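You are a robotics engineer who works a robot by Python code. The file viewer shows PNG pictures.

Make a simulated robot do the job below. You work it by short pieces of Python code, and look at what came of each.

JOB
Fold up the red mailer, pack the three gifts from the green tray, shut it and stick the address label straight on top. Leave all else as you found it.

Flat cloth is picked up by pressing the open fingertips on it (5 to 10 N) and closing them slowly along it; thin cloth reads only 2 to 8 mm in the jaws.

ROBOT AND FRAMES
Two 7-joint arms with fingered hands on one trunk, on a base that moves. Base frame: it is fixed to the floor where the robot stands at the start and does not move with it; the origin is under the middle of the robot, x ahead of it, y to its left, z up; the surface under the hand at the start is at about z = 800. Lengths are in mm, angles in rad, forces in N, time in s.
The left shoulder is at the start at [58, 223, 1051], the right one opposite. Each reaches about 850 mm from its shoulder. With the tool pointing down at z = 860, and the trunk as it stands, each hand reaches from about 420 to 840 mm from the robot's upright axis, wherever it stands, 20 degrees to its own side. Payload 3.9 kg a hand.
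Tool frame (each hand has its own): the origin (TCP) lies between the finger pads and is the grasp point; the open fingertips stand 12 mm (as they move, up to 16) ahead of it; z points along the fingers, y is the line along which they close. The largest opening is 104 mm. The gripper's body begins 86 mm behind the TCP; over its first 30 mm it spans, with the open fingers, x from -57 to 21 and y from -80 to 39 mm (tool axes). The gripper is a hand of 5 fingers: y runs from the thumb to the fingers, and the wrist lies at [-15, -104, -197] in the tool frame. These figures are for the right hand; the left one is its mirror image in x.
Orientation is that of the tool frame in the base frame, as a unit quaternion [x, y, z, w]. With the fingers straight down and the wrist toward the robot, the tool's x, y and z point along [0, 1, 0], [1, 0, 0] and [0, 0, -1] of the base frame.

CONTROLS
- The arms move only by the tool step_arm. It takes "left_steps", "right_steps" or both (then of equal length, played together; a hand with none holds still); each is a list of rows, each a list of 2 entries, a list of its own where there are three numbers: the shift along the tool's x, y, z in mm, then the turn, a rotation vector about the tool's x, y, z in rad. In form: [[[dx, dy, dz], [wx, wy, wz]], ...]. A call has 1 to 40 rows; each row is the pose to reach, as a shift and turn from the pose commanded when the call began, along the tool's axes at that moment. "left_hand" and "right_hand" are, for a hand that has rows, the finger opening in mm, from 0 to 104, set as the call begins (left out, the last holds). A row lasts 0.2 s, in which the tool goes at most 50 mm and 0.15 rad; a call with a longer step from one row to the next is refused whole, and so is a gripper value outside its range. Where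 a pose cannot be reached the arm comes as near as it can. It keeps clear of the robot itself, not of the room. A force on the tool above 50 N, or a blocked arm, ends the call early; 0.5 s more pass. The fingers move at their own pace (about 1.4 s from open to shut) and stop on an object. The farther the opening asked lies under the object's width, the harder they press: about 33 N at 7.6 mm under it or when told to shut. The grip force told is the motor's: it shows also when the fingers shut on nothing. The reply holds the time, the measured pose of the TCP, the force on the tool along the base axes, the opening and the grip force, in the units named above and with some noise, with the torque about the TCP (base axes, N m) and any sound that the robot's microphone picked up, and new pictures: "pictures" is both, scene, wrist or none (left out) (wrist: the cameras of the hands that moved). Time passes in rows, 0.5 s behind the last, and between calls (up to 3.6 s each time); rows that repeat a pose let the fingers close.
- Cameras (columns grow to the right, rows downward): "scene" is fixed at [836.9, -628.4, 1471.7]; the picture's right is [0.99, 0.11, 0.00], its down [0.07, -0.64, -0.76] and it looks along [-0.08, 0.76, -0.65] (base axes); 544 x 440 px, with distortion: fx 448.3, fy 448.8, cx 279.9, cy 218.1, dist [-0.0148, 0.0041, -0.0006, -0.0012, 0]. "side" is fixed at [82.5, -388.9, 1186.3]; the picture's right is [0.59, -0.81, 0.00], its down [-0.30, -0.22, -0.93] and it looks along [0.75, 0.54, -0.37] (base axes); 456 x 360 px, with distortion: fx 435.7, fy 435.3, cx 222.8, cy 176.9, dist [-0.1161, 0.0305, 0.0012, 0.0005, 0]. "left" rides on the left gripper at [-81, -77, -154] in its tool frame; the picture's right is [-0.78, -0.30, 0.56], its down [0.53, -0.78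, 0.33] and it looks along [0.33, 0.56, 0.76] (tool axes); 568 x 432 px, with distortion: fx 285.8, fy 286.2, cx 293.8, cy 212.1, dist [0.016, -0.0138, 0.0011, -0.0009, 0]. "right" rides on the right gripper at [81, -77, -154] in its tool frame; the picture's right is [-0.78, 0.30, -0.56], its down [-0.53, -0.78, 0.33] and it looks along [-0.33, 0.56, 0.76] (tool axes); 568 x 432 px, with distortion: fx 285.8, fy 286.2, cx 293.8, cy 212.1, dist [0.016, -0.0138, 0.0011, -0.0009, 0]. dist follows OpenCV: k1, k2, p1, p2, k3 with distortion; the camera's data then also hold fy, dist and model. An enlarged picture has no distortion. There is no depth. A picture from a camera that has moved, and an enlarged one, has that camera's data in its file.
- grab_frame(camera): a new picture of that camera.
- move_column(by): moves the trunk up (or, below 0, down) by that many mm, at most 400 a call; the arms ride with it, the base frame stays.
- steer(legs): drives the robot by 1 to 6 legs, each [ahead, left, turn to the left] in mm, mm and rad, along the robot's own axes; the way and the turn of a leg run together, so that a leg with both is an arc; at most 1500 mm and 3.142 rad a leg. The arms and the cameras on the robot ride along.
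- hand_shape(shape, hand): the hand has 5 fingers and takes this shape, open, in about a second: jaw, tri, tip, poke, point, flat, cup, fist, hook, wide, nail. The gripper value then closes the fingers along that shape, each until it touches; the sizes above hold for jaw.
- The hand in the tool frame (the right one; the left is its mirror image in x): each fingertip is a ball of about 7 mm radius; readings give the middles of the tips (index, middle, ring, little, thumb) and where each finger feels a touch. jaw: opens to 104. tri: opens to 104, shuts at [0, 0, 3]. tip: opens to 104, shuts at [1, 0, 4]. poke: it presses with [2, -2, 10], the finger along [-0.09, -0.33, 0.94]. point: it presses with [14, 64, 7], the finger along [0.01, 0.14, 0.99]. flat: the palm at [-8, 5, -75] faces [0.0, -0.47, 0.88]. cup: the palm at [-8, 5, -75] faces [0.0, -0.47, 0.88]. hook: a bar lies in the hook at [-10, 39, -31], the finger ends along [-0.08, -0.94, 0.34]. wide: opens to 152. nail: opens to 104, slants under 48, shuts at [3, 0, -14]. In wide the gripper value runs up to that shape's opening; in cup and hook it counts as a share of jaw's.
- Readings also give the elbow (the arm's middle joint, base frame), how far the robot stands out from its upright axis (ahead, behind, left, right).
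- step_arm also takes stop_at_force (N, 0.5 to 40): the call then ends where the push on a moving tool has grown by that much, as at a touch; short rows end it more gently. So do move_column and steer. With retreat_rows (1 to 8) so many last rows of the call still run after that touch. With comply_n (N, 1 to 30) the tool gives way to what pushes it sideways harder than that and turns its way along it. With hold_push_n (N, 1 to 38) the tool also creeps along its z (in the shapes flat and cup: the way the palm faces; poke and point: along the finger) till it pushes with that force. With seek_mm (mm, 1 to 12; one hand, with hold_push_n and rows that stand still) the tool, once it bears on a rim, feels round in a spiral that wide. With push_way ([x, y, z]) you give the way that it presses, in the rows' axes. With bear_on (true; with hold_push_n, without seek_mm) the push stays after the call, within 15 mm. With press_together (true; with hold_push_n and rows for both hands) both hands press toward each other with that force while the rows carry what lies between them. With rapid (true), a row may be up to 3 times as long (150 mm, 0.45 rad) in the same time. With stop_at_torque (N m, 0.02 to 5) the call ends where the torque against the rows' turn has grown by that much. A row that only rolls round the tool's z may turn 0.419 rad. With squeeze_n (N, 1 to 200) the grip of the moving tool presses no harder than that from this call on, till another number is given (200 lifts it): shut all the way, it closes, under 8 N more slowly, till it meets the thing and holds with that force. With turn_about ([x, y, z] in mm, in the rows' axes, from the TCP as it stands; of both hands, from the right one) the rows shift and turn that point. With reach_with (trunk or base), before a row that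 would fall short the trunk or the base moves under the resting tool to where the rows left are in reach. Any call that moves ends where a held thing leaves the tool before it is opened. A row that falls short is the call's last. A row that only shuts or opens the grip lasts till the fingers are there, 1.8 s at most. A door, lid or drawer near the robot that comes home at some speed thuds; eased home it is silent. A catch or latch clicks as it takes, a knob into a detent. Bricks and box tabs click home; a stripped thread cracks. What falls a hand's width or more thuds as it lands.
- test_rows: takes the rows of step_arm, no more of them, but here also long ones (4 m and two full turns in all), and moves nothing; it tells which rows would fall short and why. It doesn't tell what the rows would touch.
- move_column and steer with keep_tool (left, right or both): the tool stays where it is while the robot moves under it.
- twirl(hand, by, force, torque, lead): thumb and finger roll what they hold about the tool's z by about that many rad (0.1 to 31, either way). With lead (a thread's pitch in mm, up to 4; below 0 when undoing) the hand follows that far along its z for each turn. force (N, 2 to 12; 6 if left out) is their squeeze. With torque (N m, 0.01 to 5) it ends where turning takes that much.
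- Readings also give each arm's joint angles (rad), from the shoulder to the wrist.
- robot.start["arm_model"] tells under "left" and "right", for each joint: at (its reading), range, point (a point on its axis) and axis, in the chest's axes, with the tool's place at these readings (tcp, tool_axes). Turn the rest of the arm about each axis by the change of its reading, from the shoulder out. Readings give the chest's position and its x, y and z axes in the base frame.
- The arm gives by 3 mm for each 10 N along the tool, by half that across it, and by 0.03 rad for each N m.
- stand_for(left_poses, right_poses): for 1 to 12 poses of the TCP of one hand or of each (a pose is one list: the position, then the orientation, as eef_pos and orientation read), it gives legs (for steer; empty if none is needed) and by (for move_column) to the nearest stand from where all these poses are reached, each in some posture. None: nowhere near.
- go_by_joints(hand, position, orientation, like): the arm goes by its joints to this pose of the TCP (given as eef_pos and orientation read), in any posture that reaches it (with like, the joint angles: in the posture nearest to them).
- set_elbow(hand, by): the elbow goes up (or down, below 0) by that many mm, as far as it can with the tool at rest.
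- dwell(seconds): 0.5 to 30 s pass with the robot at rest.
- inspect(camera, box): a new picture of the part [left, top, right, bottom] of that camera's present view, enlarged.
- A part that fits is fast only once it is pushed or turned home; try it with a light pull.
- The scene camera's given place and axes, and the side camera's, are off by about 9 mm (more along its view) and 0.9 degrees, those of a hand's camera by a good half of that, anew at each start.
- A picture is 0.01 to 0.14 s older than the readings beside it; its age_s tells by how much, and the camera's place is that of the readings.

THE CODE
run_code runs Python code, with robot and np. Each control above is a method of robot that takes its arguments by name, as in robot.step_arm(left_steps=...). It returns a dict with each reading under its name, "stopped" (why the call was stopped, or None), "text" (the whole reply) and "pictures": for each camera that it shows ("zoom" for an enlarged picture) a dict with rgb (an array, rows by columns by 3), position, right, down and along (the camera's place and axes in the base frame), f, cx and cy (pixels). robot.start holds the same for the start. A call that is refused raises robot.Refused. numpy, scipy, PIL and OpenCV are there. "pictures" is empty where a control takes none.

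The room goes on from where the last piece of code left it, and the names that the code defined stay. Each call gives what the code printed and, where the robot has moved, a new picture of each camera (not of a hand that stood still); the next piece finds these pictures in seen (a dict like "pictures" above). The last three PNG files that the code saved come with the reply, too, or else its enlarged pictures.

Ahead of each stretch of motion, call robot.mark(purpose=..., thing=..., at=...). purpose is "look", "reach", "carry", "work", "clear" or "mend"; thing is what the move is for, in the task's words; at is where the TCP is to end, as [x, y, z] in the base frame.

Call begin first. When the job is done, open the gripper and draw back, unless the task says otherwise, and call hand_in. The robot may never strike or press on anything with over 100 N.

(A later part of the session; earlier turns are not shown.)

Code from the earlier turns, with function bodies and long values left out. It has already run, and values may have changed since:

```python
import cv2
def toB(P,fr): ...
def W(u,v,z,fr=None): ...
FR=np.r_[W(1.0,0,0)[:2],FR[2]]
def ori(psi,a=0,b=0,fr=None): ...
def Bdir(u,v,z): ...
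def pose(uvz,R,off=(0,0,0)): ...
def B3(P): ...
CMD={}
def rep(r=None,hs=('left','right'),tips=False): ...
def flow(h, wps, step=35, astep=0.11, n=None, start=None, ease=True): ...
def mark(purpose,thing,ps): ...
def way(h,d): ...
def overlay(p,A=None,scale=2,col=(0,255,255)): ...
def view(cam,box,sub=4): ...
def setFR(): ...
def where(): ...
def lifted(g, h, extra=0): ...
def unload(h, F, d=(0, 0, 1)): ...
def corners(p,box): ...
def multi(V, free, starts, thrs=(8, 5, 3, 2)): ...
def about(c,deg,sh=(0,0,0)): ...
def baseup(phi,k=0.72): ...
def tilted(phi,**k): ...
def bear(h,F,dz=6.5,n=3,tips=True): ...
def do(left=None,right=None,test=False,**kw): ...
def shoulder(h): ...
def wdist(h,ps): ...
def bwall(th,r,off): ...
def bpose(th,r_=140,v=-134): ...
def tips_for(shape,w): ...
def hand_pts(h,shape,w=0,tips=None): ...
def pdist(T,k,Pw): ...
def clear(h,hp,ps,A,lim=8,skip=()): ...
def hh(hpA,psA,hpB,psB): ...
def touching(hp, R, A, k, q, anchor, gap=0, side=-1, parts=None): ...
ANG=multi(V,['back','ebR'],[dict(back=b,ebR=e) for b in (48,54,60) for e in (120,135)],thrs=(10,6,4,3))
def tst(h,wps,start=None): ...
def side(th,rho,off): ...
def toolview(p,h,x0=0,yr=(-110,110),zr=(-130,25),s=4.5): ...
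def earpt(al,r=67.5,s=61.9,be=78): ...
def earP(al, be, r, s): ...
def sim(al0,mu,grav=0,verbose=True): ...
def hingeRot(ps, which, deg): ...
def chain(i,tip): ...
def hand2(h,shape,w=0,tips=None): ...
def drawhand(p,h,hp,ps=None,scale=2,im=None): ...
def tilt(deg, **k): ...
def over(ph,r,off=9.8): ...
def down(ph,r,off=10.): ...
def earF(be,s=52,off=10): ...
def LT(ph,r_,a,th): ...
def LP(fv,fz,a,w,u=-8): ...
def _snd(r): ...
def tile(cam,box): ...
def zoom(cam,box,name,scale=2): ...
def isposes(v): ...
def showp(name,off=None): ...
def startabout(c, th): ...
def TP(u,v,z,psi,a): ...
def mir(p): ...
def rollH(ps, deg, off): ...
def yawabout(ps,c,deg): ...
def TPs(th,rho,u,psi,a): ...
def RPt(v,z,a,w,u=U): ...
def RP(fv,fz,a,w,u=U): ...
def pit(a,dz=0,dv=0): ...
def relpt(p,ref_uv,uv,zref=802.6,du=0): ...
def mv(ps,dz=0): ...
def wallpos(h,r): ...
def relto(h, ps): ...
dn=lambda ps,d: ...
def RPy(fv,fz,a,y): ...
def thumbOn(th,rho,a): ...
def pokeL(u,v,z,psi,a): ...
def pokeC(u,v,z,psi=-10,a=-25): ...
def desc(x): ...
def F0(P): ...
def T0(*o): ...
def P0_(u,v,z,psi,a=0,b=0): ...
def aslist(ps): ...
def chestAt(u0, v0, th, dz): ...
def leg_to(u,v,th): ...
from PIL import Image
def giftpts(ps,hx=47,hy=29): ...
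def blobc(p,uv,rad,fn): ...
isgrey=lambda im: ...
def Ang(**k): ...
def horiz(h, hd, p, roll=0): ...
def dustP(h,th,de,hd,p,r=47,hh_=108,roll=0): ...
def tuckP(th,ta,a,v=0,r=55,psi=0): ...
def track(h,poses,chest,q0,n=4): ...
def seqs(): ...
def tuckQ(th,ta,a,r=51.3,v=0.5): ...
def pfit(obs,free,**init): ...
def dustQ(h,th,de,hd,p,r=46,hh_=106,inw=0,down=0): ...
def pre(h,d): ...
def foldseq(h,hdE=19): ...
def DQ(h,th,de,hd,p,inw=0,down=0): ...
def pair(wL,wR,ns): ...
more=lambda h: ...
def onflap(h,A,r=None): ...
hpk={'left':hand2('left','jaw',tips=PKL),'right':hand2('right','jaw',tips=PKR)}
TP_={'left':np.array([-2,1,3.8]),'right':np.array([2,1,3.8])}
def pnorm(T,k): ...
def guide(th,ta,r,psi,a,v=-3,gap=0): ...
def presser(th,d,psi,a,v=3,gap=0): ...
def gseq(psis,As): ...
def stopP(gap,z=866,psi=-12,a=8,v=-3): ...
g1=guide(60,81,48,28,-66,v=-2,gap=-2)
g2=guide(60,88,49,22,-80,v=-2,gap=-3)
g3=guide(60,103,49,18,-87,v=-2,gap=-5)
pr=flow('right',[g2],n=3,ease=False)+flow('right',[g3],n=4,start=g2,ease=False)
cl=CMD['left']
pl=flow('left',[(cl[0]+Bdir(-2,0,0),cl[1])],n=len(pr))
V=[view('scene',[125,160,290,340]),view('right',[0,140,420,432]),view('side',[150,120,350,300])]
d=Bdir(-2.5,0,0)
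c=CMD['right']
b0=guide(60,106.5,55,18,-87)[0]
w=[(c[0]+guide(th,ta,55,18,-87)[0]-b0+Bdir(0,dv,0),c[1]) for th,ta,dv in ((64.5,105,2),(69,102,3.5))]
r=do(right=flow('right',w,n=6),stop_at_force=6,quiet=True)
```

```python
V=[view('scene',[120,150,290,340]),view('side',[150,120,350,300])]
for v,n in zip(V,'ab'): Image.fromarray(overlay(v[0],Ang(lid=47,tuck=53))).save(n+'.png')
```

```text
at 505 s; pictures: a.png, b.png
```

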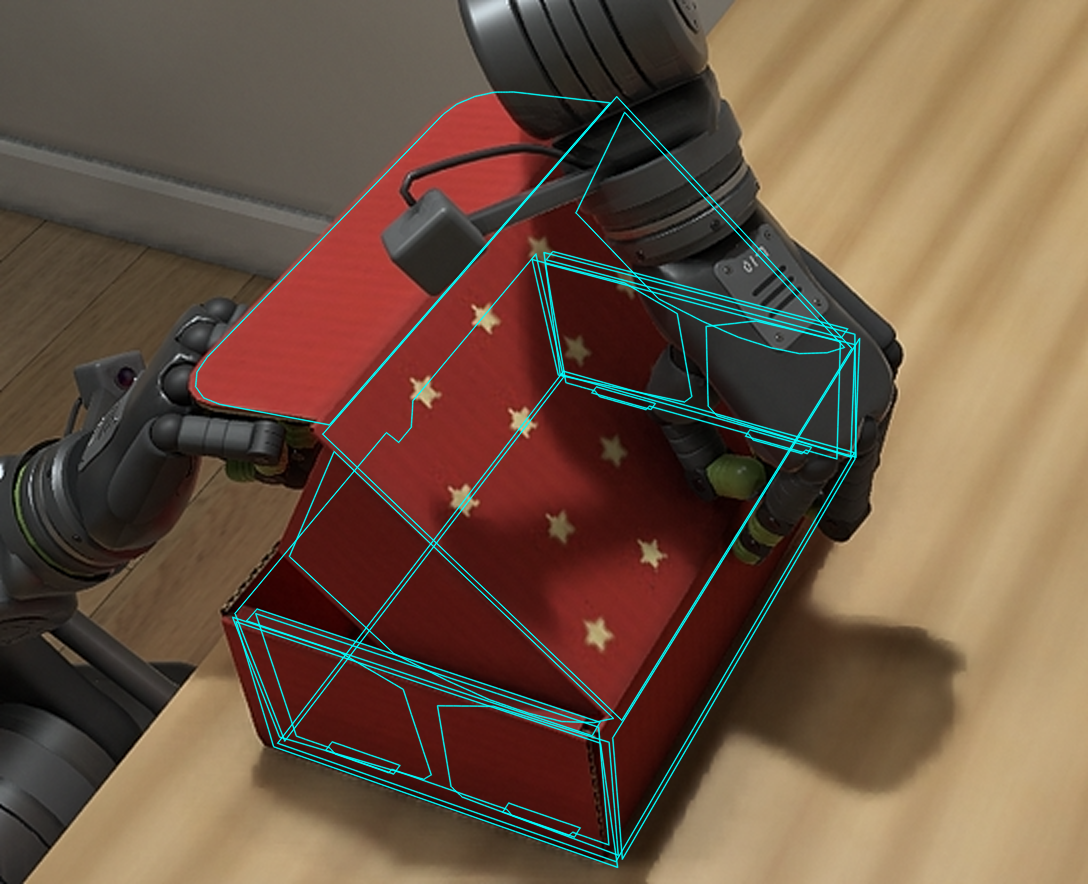

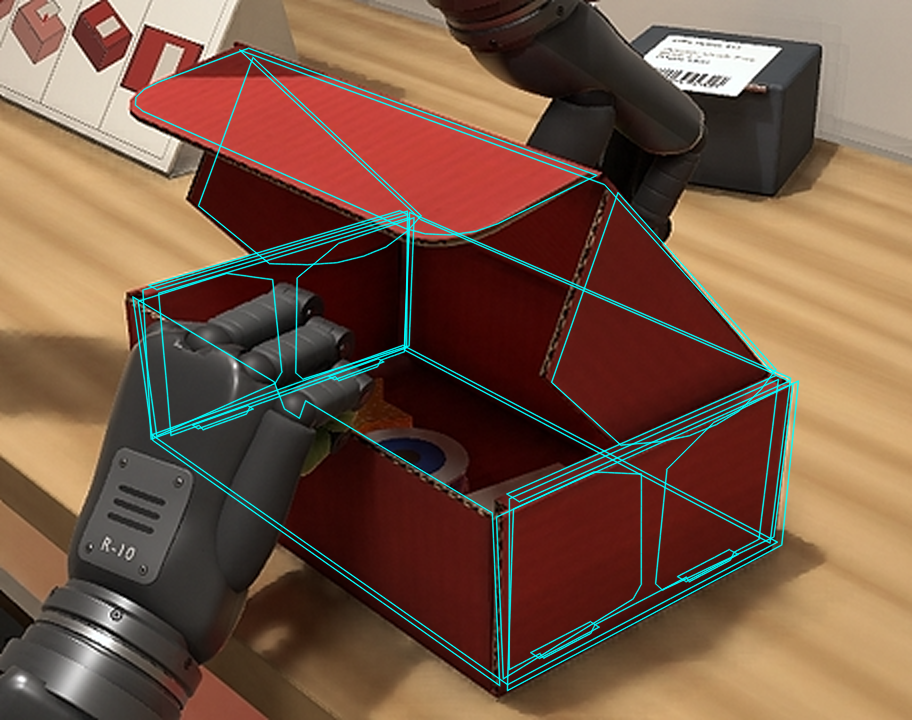

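```python
ps_,pd_=V[0][0],V[1][0]
A=pfit([(ps_,(311,427),'lid',301,-110),(ps_,(606,860),'base',76.3,-120.7),(ps_,(264,742),'base',-76.3,-120.7),(ps_,(600,730),'back',151.8,-118),(ps_,(221,612),'front',-151.3,-118),(ps_,(193,392),'tuck',365.5,-95),
  (pd_,(240,45),'lid',301,110),(pd_,(606,179),'lid',301,-110),(pd_,(500,692),'base',-76.3,-120.7),(pd_,(127,298),'front',-151.3,118),(pd_,(789,378),'back',151.8,-118),(pd_,(131,108),'tuck',365.5,95)],['x','y','th','lid','tuck'],lid=47,tuck=54)
print(np.round(toB(np.array([A['x'],A['y'],800]),FR),1), A['th']-ANG['th'])
ANG.update(A); setFR(); where()
for v,n in zip(V,'ab'): Image.fromarray(overlay(v[0])).save(n+'.png')
th0,ta0=ANG['lid'],ANG['tuck']
c=CMD['right']
Ga=guide(th0,ta0,50,20,-76,v=-1,gap=10); Gb=guide(th0+1,66,50,20,-78,v=-1)
wr=[pose((-118,-8,905),(20,-84)),pose((-132,-10,955),(22,-78)),pose((-108,-6,995),(22,-74)),Ga]
pr=flow('right',wr,step=24)
for ps in pr+[Gb]: print(np.round(B3(ps[0])),clear('right',hpk['right'],ps,ANG,lim=14),round(wdist('right',ps)))
Ha=presser(th0,45,-22,14,v=0,gap=3)
pl=flow('left',[pose((97,0,885),(-14,10)),pose((82,0,922),(-20,13)),Ha],n=len(pr))
for ps in pl: print('L',np.round(B3(ps[0])),clear('left',hpk['left'],ps,ANG,lim=12))
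t=do(right=pr+[Gb,guide(54,82,51,19,-82),guide(58,104,52,18,-87),guide(68,103,40,18,-87)],test=True)
```

```text
{'x': np.float64(640.0), 'y': np.float64(-35.9), 'th': np.float64(-15.8), 'lid': np.float64(45.9), 'tuck': np.float64(58.5)} [ 1.8  3.7 -0.6  0.7  3.4  1.7 -1.8  3.8 -0.3 -0.9  0.1 -3.8 -3.4 -1.4
 -1.6 -2.2  1.   0.3 -0.5  0.6 -2.3  1.5  2.   3.2]
[-4.4 -0.9] 0.23556775902405214
blank in start frame [-11.   20.3] turn -0.9
[-80.  -2. 888.] ['front-index 8(-162,0,in)'] 473
[-101.   -5.  894.] [] 455
[-118.   -8.  905.] [] 431
[-127.   -9.  925.] [] 399
[-131.  -10.  946.] [] 370
[-130.   -9.  968.] [] 345
[-120.   -8.  987.] [] 328
[-101.   -5.  995.] [] 329
[-86.  -5. 993.] ['tuck-index 12(356,-1,out)'] 343
[-80.  -4. 991.] ['tuck-index 9(351,-1,out)'] 349
[-78.  -4. 972.] ['tuck-index -7(354,-1,in)'] 372
L [ 92.   0. 873.] ['back-index 4(145,-1,out)', 'lid-index 5(138,-1,out)']
L [ 97.   0. 882.] ['back-index 8(154,-1,out)', 'lid-index 8(141,-1,out)']
L [ 96.  -0. 892.] ['back-index 12(164,-1,out)']
L [ 94.  -0. 902.] []
L [ 91.  -0. 912.] []
L [ 85.   0. 920.] []
L [ 77.   0. 922.] []
L [ 67.   1. 922.] ['lid-index 11(190,0,out)']
L [ 60.   2. 921.] ['lid-index 6(195,0,out)']
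L [ 57.   2. 920.] ['lid-index 3(197,0,out)']
14 rows: every row is in reach
right fingertips at the last pose, as now bent (base frame): [[568.0, -18.0, 898.0], [519.0, -31.0, 898.0], [511.0, -48.0, 896.0], [506.0, -60.0, 894.0], [524.0, -15.0, 899.0]]
at 505 s; pictures: scene, side, a.png, b.png
```

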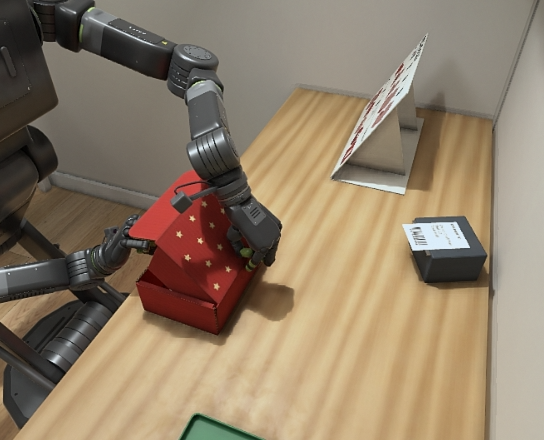

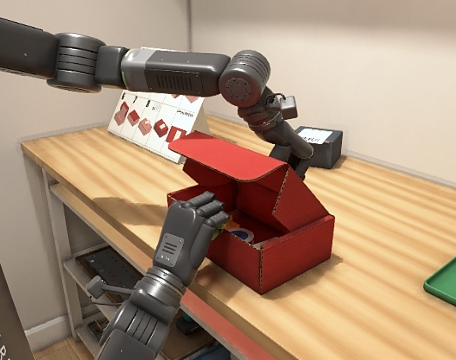

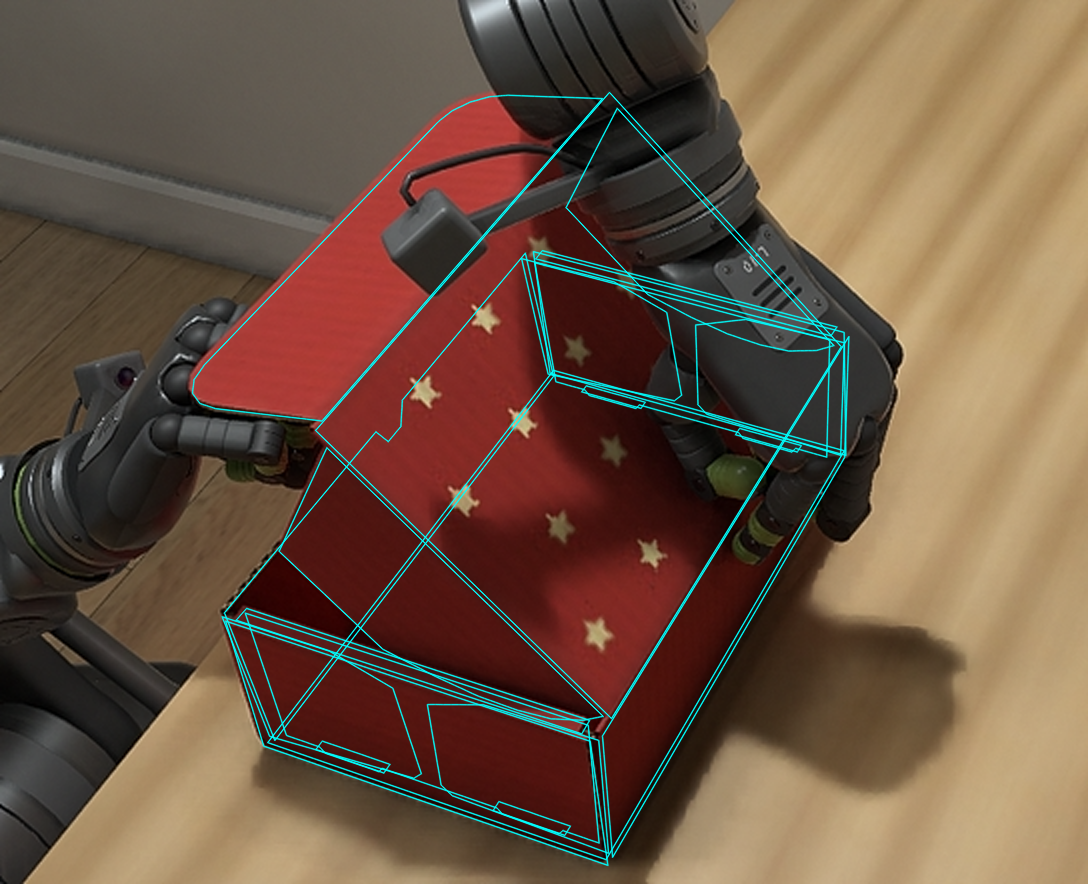

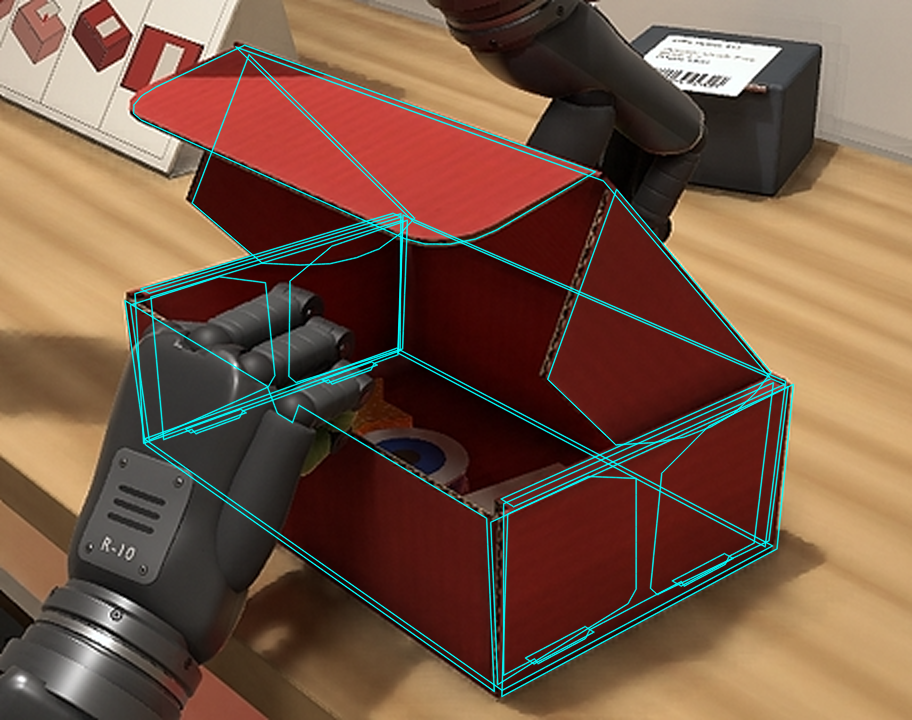

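```python
mark('mend','lid and tuck flap',Gb)
pr2=flow('right',wr+[guide(th0+1.5,68,49,20,-78,v=-1)],step=24)
pl2=flow('left',[pose((97,0,885),(-14,10)),pose((82,0,922),(-20,13)),presser(th0+1.5,45,-22,14,v=0,gap=1)],n=len(pr2))
r=do(left=pl2,right=pr2,quiet=True)
rep(tips=True); print(np.round(B3(CMD['left'][0]),1),np.round(B3(CMD['right'][0]),1))
V=[view('scene',[120,150,290,340]),view('side',[150,120,350,300])]
for v,n in zip(V,'ab'): Image.fromarray(overlay(v[0],Ang(lid=th0+1.5,tuck=68))).save(n+'.png')
```

```text
l t 508.1 tcp [ 5.480e+01 -4.000e-01  9.194e+02] ang [-21.9  13.7  -0.1] F [-0.4 -0.4  0.4] w 0.0 g 0.2 q [1.31, 0.26, -1.35, 1.36, 1.02, -1.33, 0.69]
   tips [[53.5, -0.9, 916.6], [64.8, 4.8, 965.5], [69.8, 20.5, 974.3], [75.0, 30.7, 981.8], [58.5, -7.9, 960.0]]
r t 508.1 tcp [-77.9  -4.1 971.2] ang [ 19.6 -77.9   0.6] F [-0.5  0.5  1.4] w 0.1 g 0.0 q [-0.11, 0.29, -0.73, 2.01, -2.1, -0.52, 2.1]
   tips [[-75.8, -0.4, 970.6], [-118.2, -28.7, 976.4], [-121.0, -46.4, 976.3], [-121.9, -59.8, 974.9], [-118.5, -11.4, 976.3]]
   > right_touch: [[2.3, -6.0, 6.1], -, -, -, -]
   > left joints allow a turn about the tool's z of: [1.396, -1.571]
   > right joints allow a turn about the tool's z of: [0.524, -4.712]
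[ 54.4   1.9 918.4] [-77.9  -4.2 969.3]
at 508 s; pictures: scene, right, left, side, a.png, b.png
```

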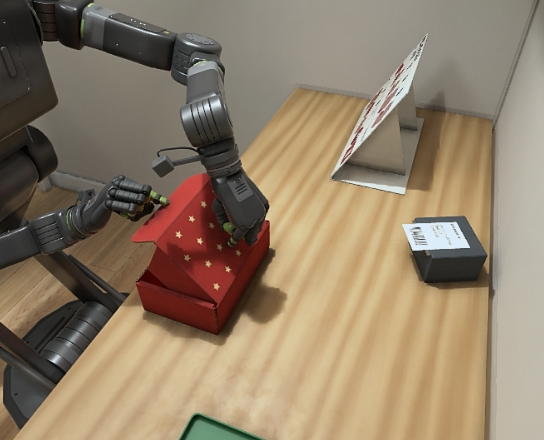

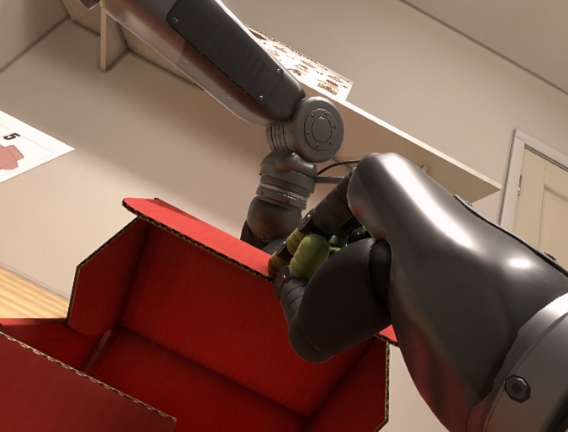

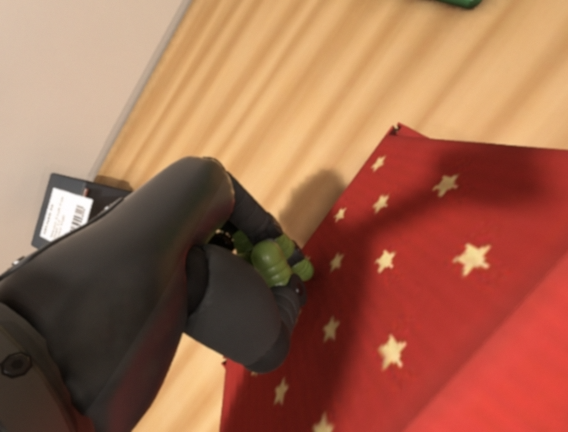

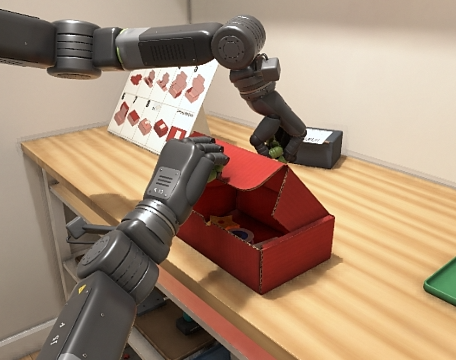

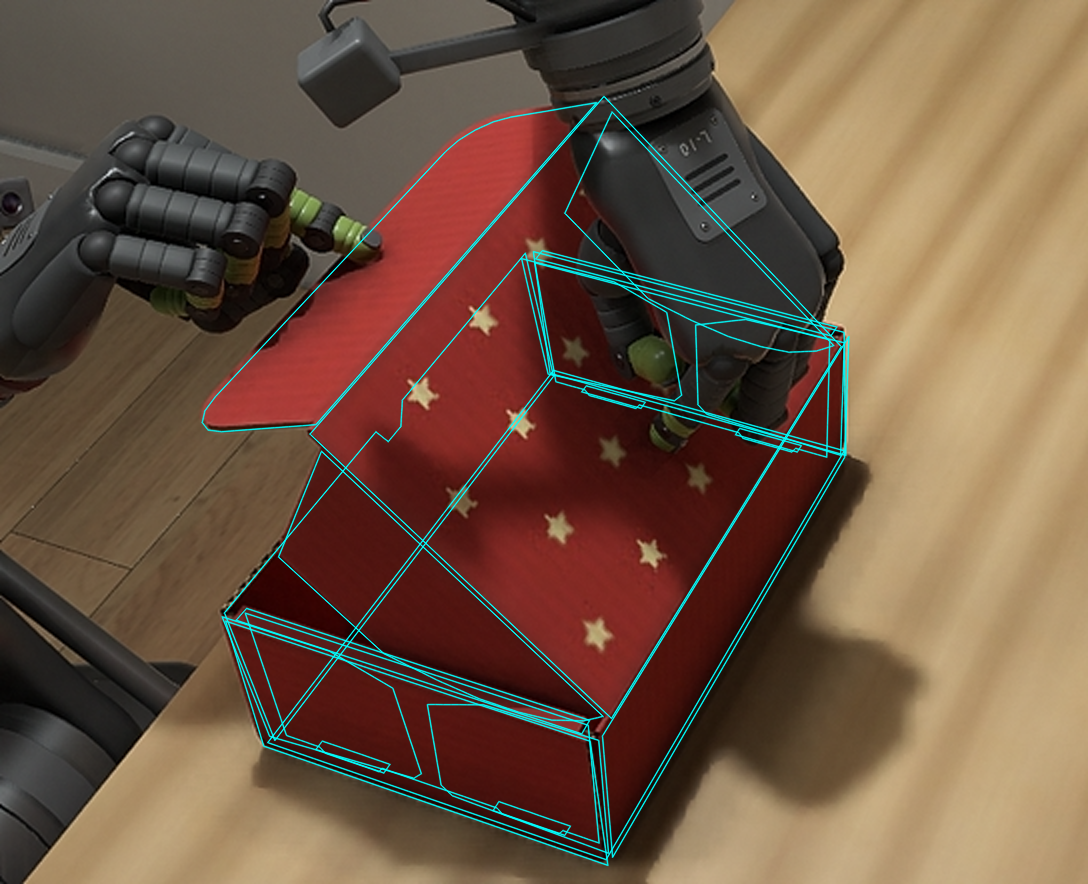

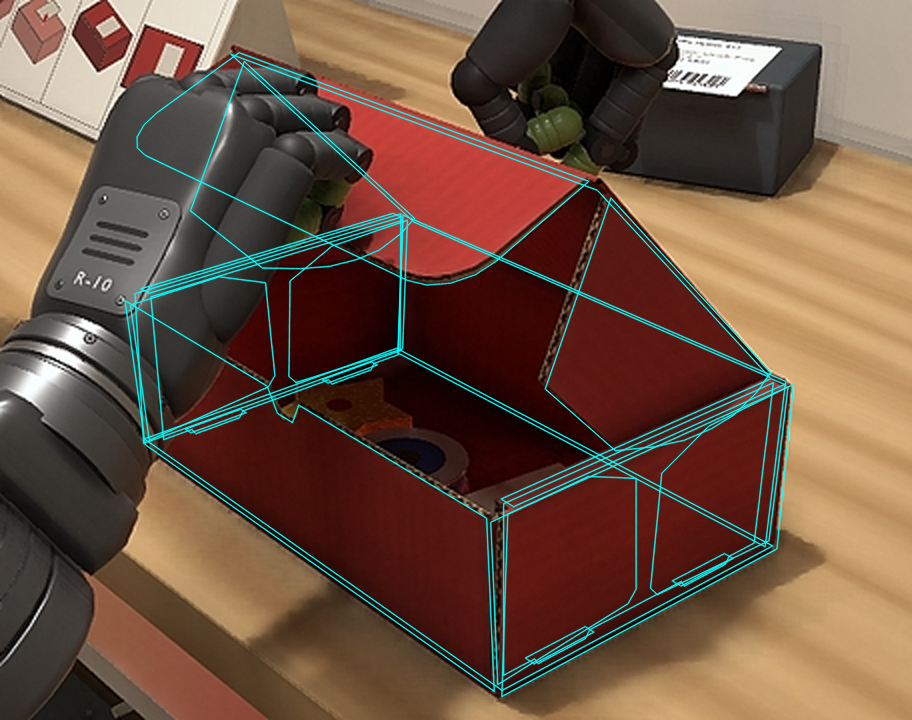

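```python
wL=[presser(50,45,-22,14,v=0,gap=-2),presser(54,45,-22,13,v=0,gap=-3.5),presser(57,45,-22,12,v=0,gap=-4)]
wR=[guide(50,76,47,20,-81,v=-1,gap=-1),guide(54,88,46,19,-86,v=-1,gap=-2),guide(57,101,45,18,-89,v=-1,gap=-3.5)]
L,R_=pair(wL,wR,(2,3,3))
mark('work','lid and tuck flap',presser(70,45,-22,10))
r=do(left=L,right=R_,quiet=True)
rep(tips=True); print(np.round(B3(CMD['left'][0]),1),np.round(B3(CMD['right'][0]),1))
V=[view('scene',[120,150,290,340]),view('side',[150,120,350,300])]
for v,n in zip(V,'ab'): Image.fromarray(overlay(v[0],Ang(lid=58,tuck=101))).save(n+'.png')
```

```text
l t 510.3 tcp [4.480e+01 4.000e-01 9.129e+02] ang [-21.9  11.8   0. ] F [ 2.9 -0.4  2.8] w 0.0 g 0.1 q [1.3, 0.29, -1.38, 1.43, 0.98, -1.3, 0.75]
   tips [[42.8, -0.9, 909.7], [53.4, 6.2, 959.2], [58.1, 21.9, 968.0], [63.0, 32.2, 975.5], [47.2, -6.6, 953.7]]
r t 510.3 tcp [-71.1  -3.8 923. ] ang [ 13.1 -89.1   4.9] F [-3.2 -0.3  1.9] w 0.1 g 0.1 q [0.04, 0.31, -0.9, 1.65, -2.35, -0.96, 2.41]
   tips [[-69.8, 0.6, 920.8], [-112.4, -26.9, 919.1], [-115.7, -44.5, 917.3], [-116.8, -57.7, 914.9], [-111.7, -10.3, 920.5]]
   > left_touch: [[-5.2, 2.5, 10.2], -, -, -, -]
   > right_touch: [[-1.9, 1.3, 8.6], -, -, -, -]
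   > left joints allow a turn about the tool's z of: [1.571, -1.745]
   > right joints allow a turn about the tool's z of: [1.047, -2.269]
[ 45.4   1.9 909.5] [-68.5  -4.1 921.9]
at 510 s; pictures: scene, right, left, side, a.png, b.png
```

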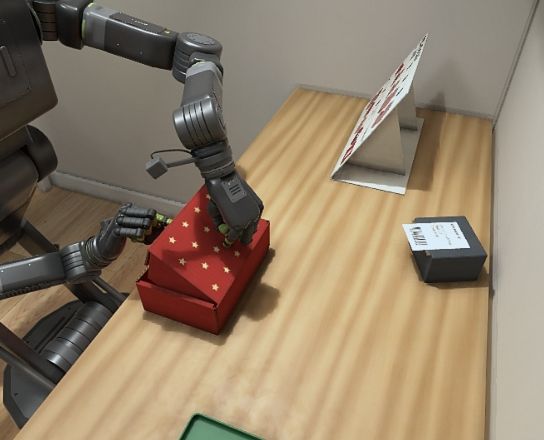

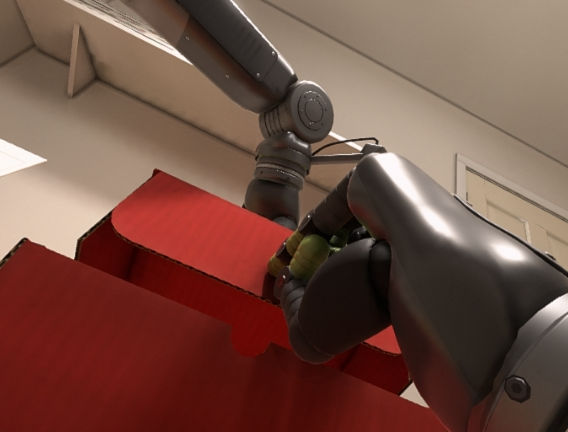

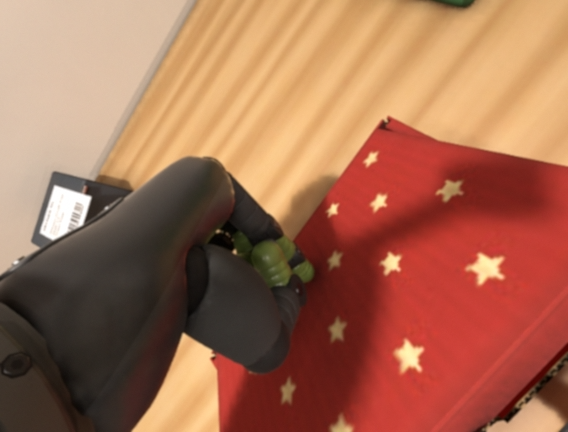

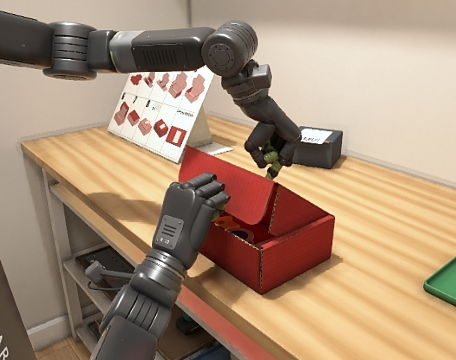

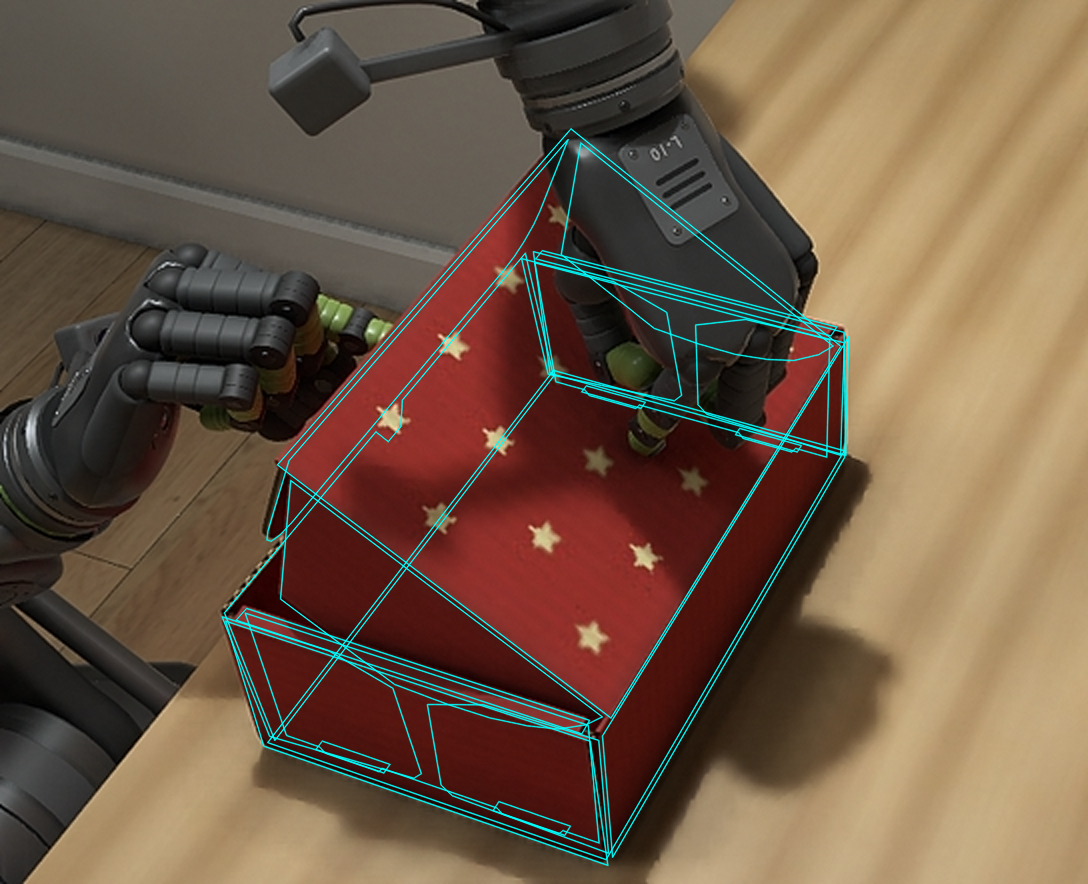

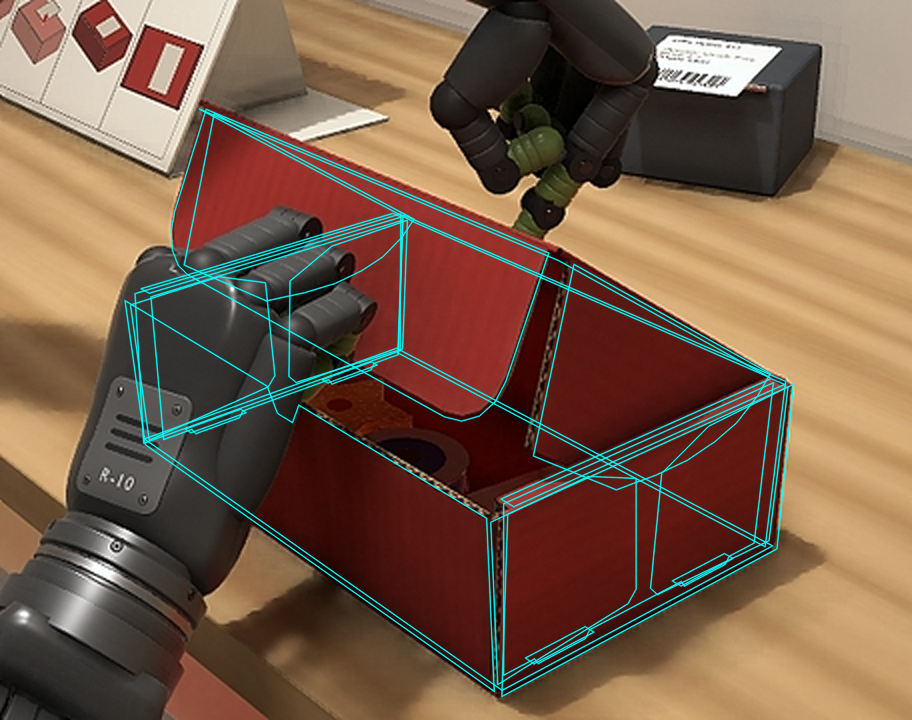

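```python
wL=[presser(61,45,-22,11,v=0,gap=-4.5),presser(66,45,-22,10,v=0,gap=-5),presser(72,45,-22,9,v=0,gap=-5)]
wR=[guide(61,103,43,18,-89,v=0,gap=-4),guide(66,103,39,18,-89,v=0,gap=-4),guide(72,99,33,18,-89,v=0,gap=-4)]
L,R_=pair(wL,wR,(2,3,3))
r=do(left=L,right=R_,quiet=True)
rep(tips=True); print(np.round(B3(CMD['left'][0]),1),np.round(B3(CMD['right'][0]),1))
V=[view('scene',[120,150,290,340]),view('side',[150,120,350,300])]
for v,n in zip(V,'ab'): Image.fromarray(overlay(v[0],Ang(lid=72,tuck=99))).save(n+'.png')
```

```text
l t 512.5 tcp [ 3.980e+01 -5.000e-01  9.057e+02] ang [-21.8   8.7   0.2] F [5.3 0.1 9.2] w 0.0 g 0.0 q [1.27, 0.32, -1.39, 1.5, 0.91, -1.27, 0.8]
   tips [[39.0, -2.2, 902.7], [46.0, 6.0, 952.3], [50.2, 22.0, 961.0], [54.8, 32.4, 968.6], [40.1, -6.8, 946.7]]
r t 512.5 tcp [-76.9  -2.6 895.4] ang [ 16.9 -89.    1.1] F [-3.7 -0.4  0. ] w 0.1 g 0.1 q [0.05, 0.3, -0.94, 1.55, -2.38, -1.04, 2.45]
   tips [[-74.0, -0.2, 895.8], [-118.3, -25.6, 891.6], [-121.6, -43.2, 889.9], [-122.7, -56.4, 887.5], [-117.7, -8.6, 893.4]]
   > left_touch: [[-5.0, 3.6, 11.5], -, -, -, -]
   > right_touch: [[-3.1, 2.4, 10.5], -, -, -, -]
   > left joints allow a turn about the tool's z of: [1.745, -1.92]
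   > right joints allow a turn about the tool's z of: [1.047, -2.269]
[ 38.4   2.  898.7] [-74.4  -3.1 895. ]
at 513 s; pictures: scene, right, left, side, a.png, b.png
```

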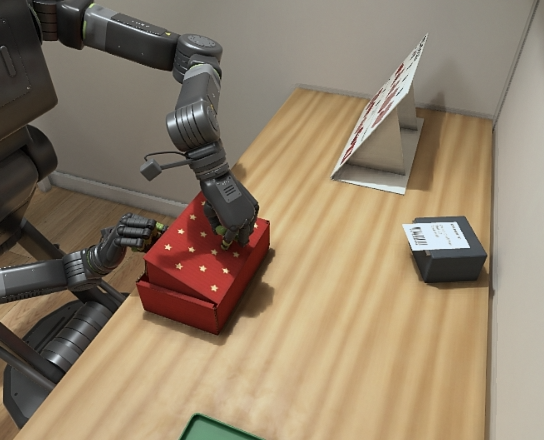

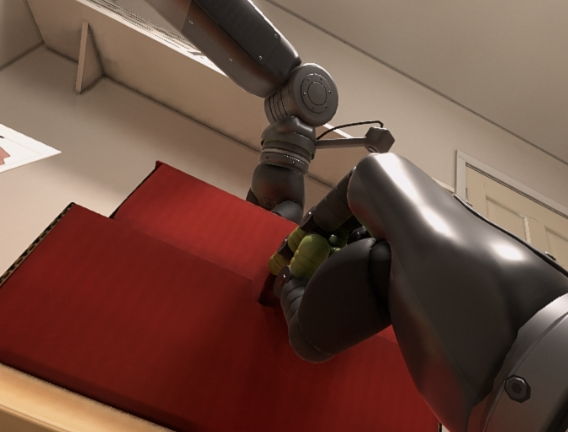

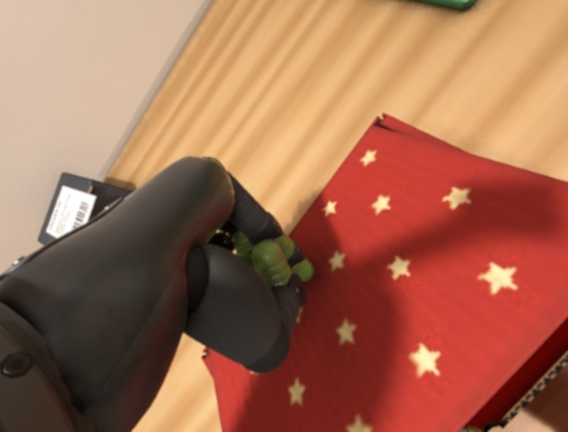

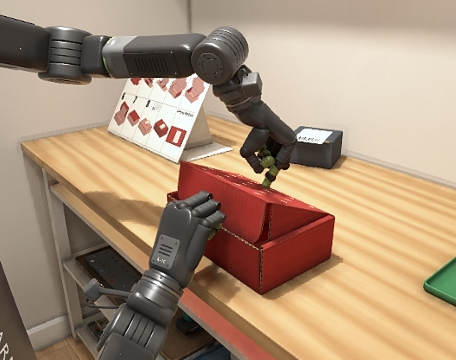

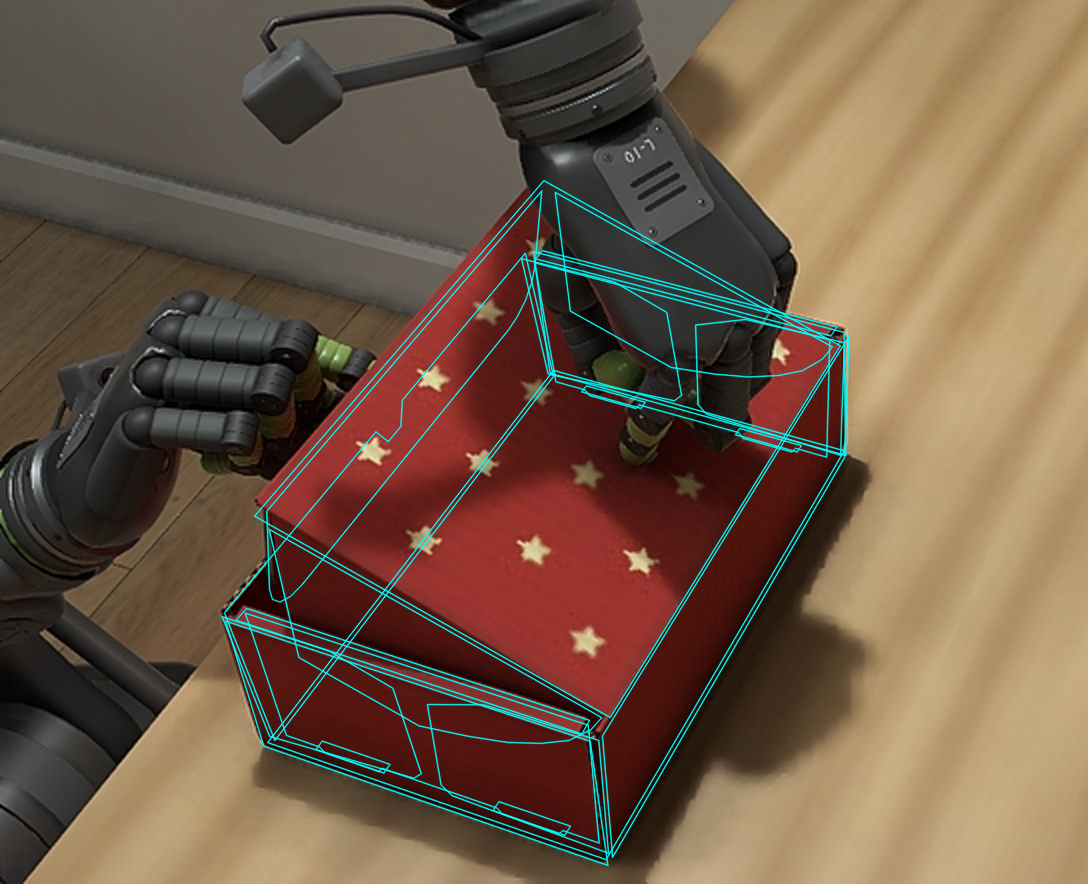

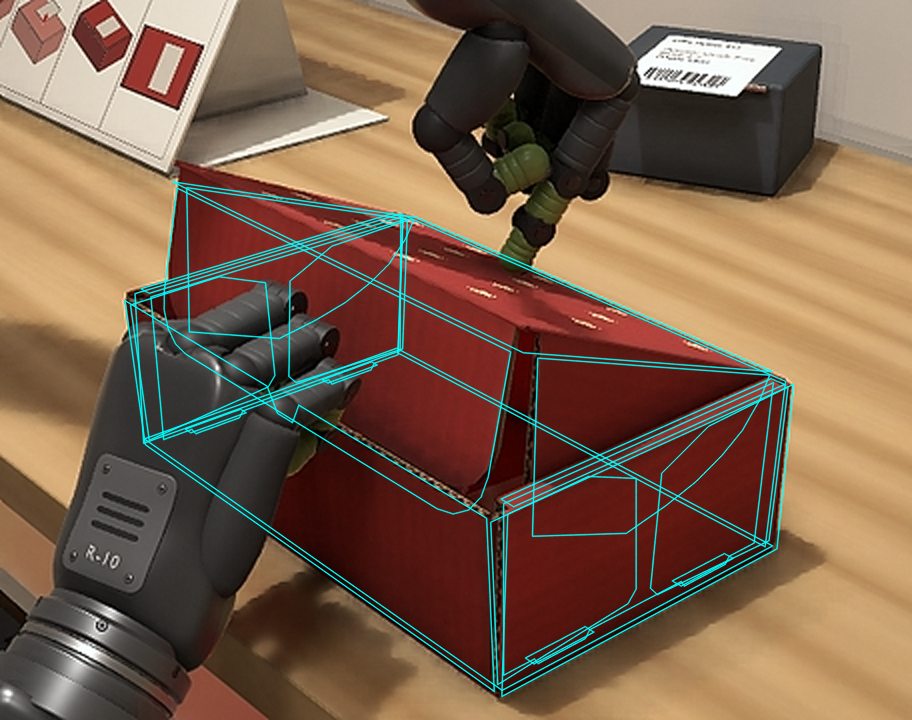

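```python
cl=CMD['left']; cr=CMD['right']
wL=[(cl[0]+Bdir(0,0,-4),cl[1]),(cl[0]+Bdir(0.5,0,-7.5),cl[1]),(cl[0]+Bdir(1.5,0,-8),cl[1])]
wR=[(cr[0]+Bdir(-2.5,0,-4),cr[1]),(cr[0]+Bdir(-8,0,-5),cr[1]),(cr[0]+Bdir(-22,0,2),cr[1])]
L,R_=pair(wL,wR,(2,2,2))
r=do(left=L,right=R_,quiet=True)
rep(tips=True)
V=[view('scene',[120,150,290,340]),view('side',[150,120,350,300])]
for v,n in zip(V,'ab'): Image.fromarray(overlay(v[0],Ang(lid=77,tuck=90))).save(n+'.png')
```

```text
l t 514.3 tcp [ 39.5  -2.  895.9] ang [-21.7   9.2  -0.1] F [ 1.7 -1.   7.2] w 0.0 g 0.0 q [1.25, 0.31, -1.4, 1.48, 0.9, -1.25, 0.8]
   tips [[29.0, -2.3, 898.7], [46.1, 4.6, 942.4], [50.4, 20.5, 951.1], [55.0, 31.0, 958.6], [40.1, -8.0, 937.3]]
r t 514.3 tcp [-95.5  -2.2 898.7] ang [ 14.1 -88.8   3.8] F [-0.8 -0.2 -0.4] w 0.1 g 0.0 q [-0.0, 0.31, -0.93, 1.6, -2.4, -1.04, 2.43]
   tips [[-93.8, 0.0, 899.9], [-136.9, -25.3, 895.1], [-140.2, -42.8, 893.3], [-141.4, -56.0, 890.9], [-136.3, -8.2, 896.9]]
   > left_touch: [[-7.3, -7.5, 6.3], -, -, -, -]
   > left joints allow a turn about the tool's z of: [1.571, -1.92]
   > right joints allow a turn about the tool's z of: [1.047, -2.269]
at 514 s; pictures: scene, right, left, side, a.png, b.png
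```

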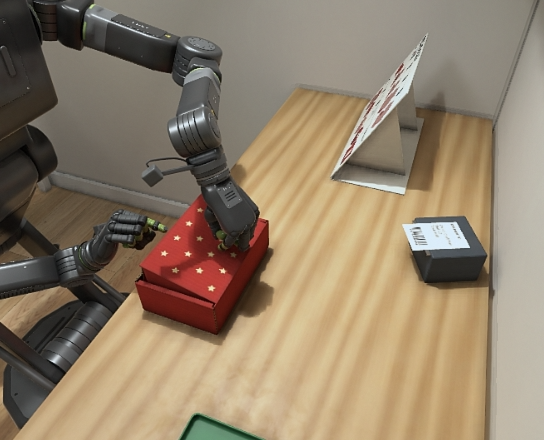

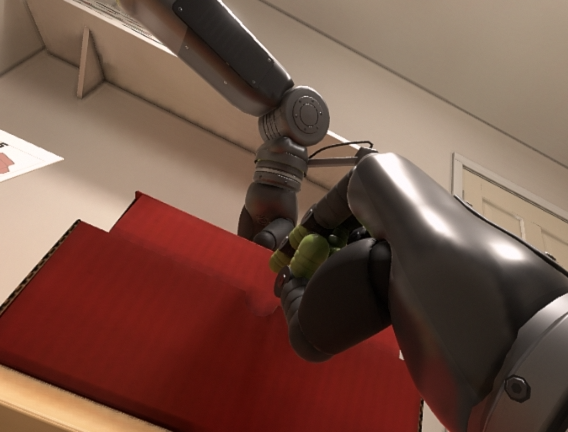

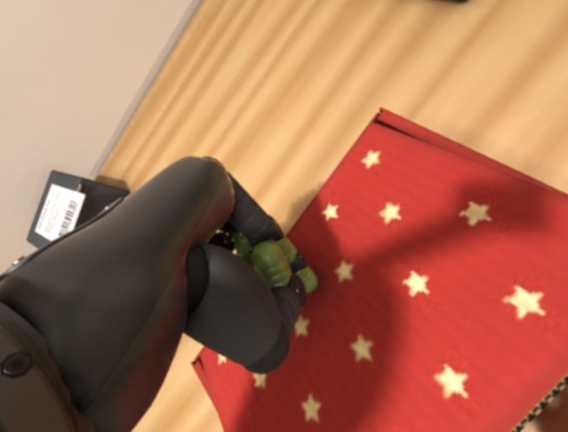

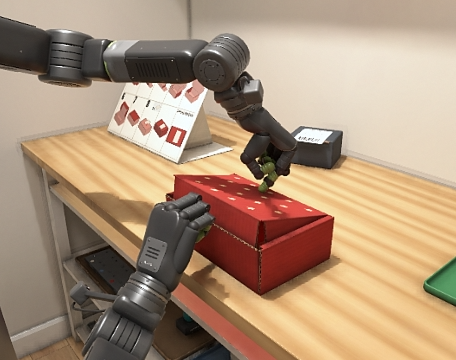

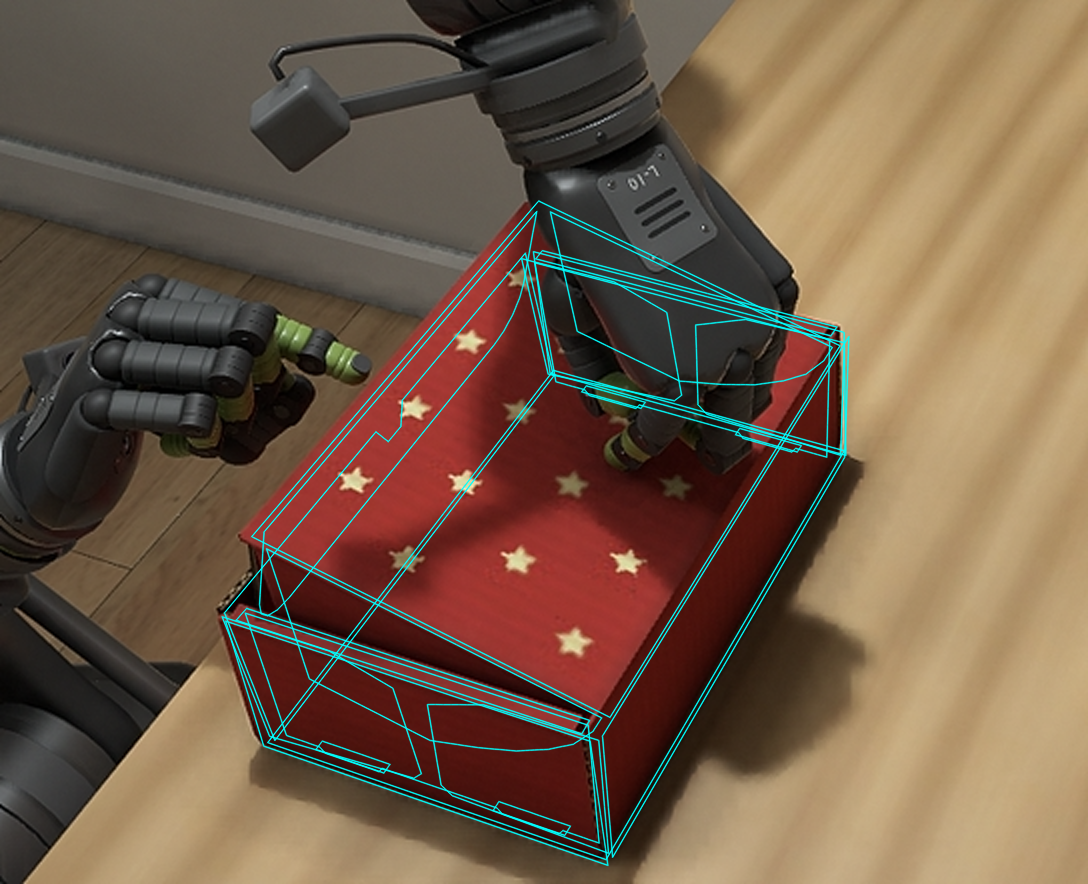

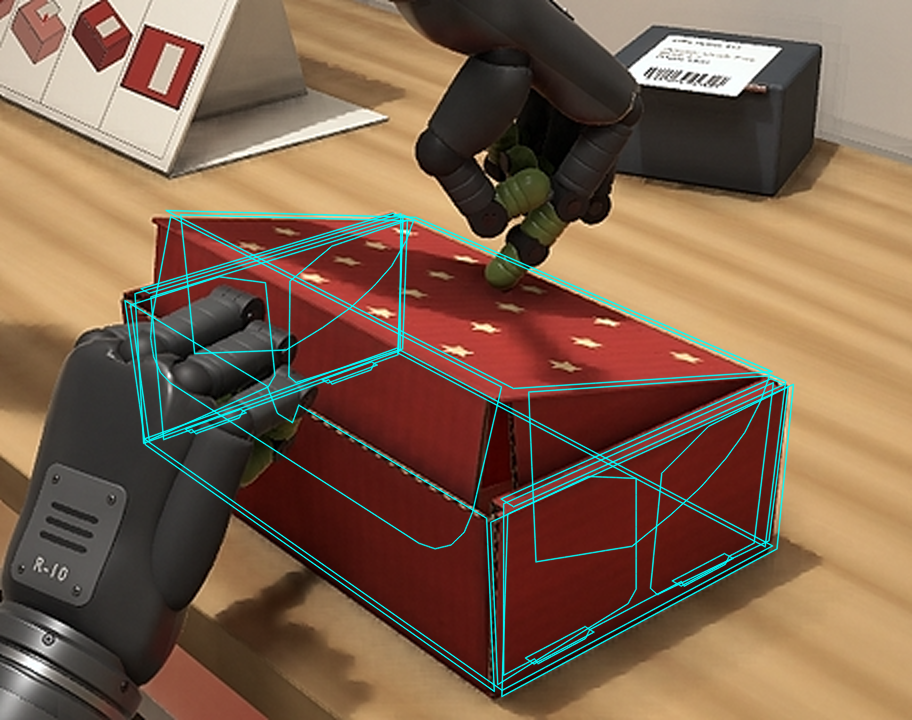

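```python
def ballR(u,v,z,psi,a): R=ori(psi,a); return (W(u,v,z)-R.apply(TP_['right']),R)
pr=flow('right',[ballR(-98,0,922,19,-80),ballR(-76,0,934,20,-70),ballR(-55,0,917,20,-64)],step=16)
A=Ang(lid=78,tuck=88,back=90)
for ps in pr+[ballR(-56,0,882,20,-62)]: print(np.round(B3(ps[0])),clear('right',hpk['right'],ps,A if ps in pr[:0] or B3(ps[0])[2]>890 else Ang(lid=91,tuck=86,back=90),lim=12))
t=do(right=pr+[ballR(-56,0,878,20,-62)],test=True)
```

```text
[-99.  -3. 903.] []
[-101.   -3.  915.] []
[-99.  -3. 925.] []
[-89.  -3. 932.] []
[-76.  -3. 934.] []
[-66.  -3. 928.] ['lid-index 12(298,0,out)', 'tuck-index 12(279,0,in)']
[-60.  -3. 921.] ['lid-index 6(291,0,out)', 'tuck-index 9(285,0,in)']
[-58.  -3. 918.] ['lid-index 4(288,0,out)', 'tuck-index 8(287,0,in)']
[-59.  -3. 883.] ['front-ring 6(-166,-40,out)', 'lid-index -1(284,0,out)', 'tuck-index 9(291,0,in)']
9 rows: every row is in reach
right fingertips at the last pose, as now bent (base frame): [[585.0, -20.0, 879.0], [540.0, -35.0, 898.0], [533.0, -51.0, 899.0], [527.0, -64.0, 901.0], [544.0, -18.0, 896.0]]
at 514 s; pictures: scene, side
```

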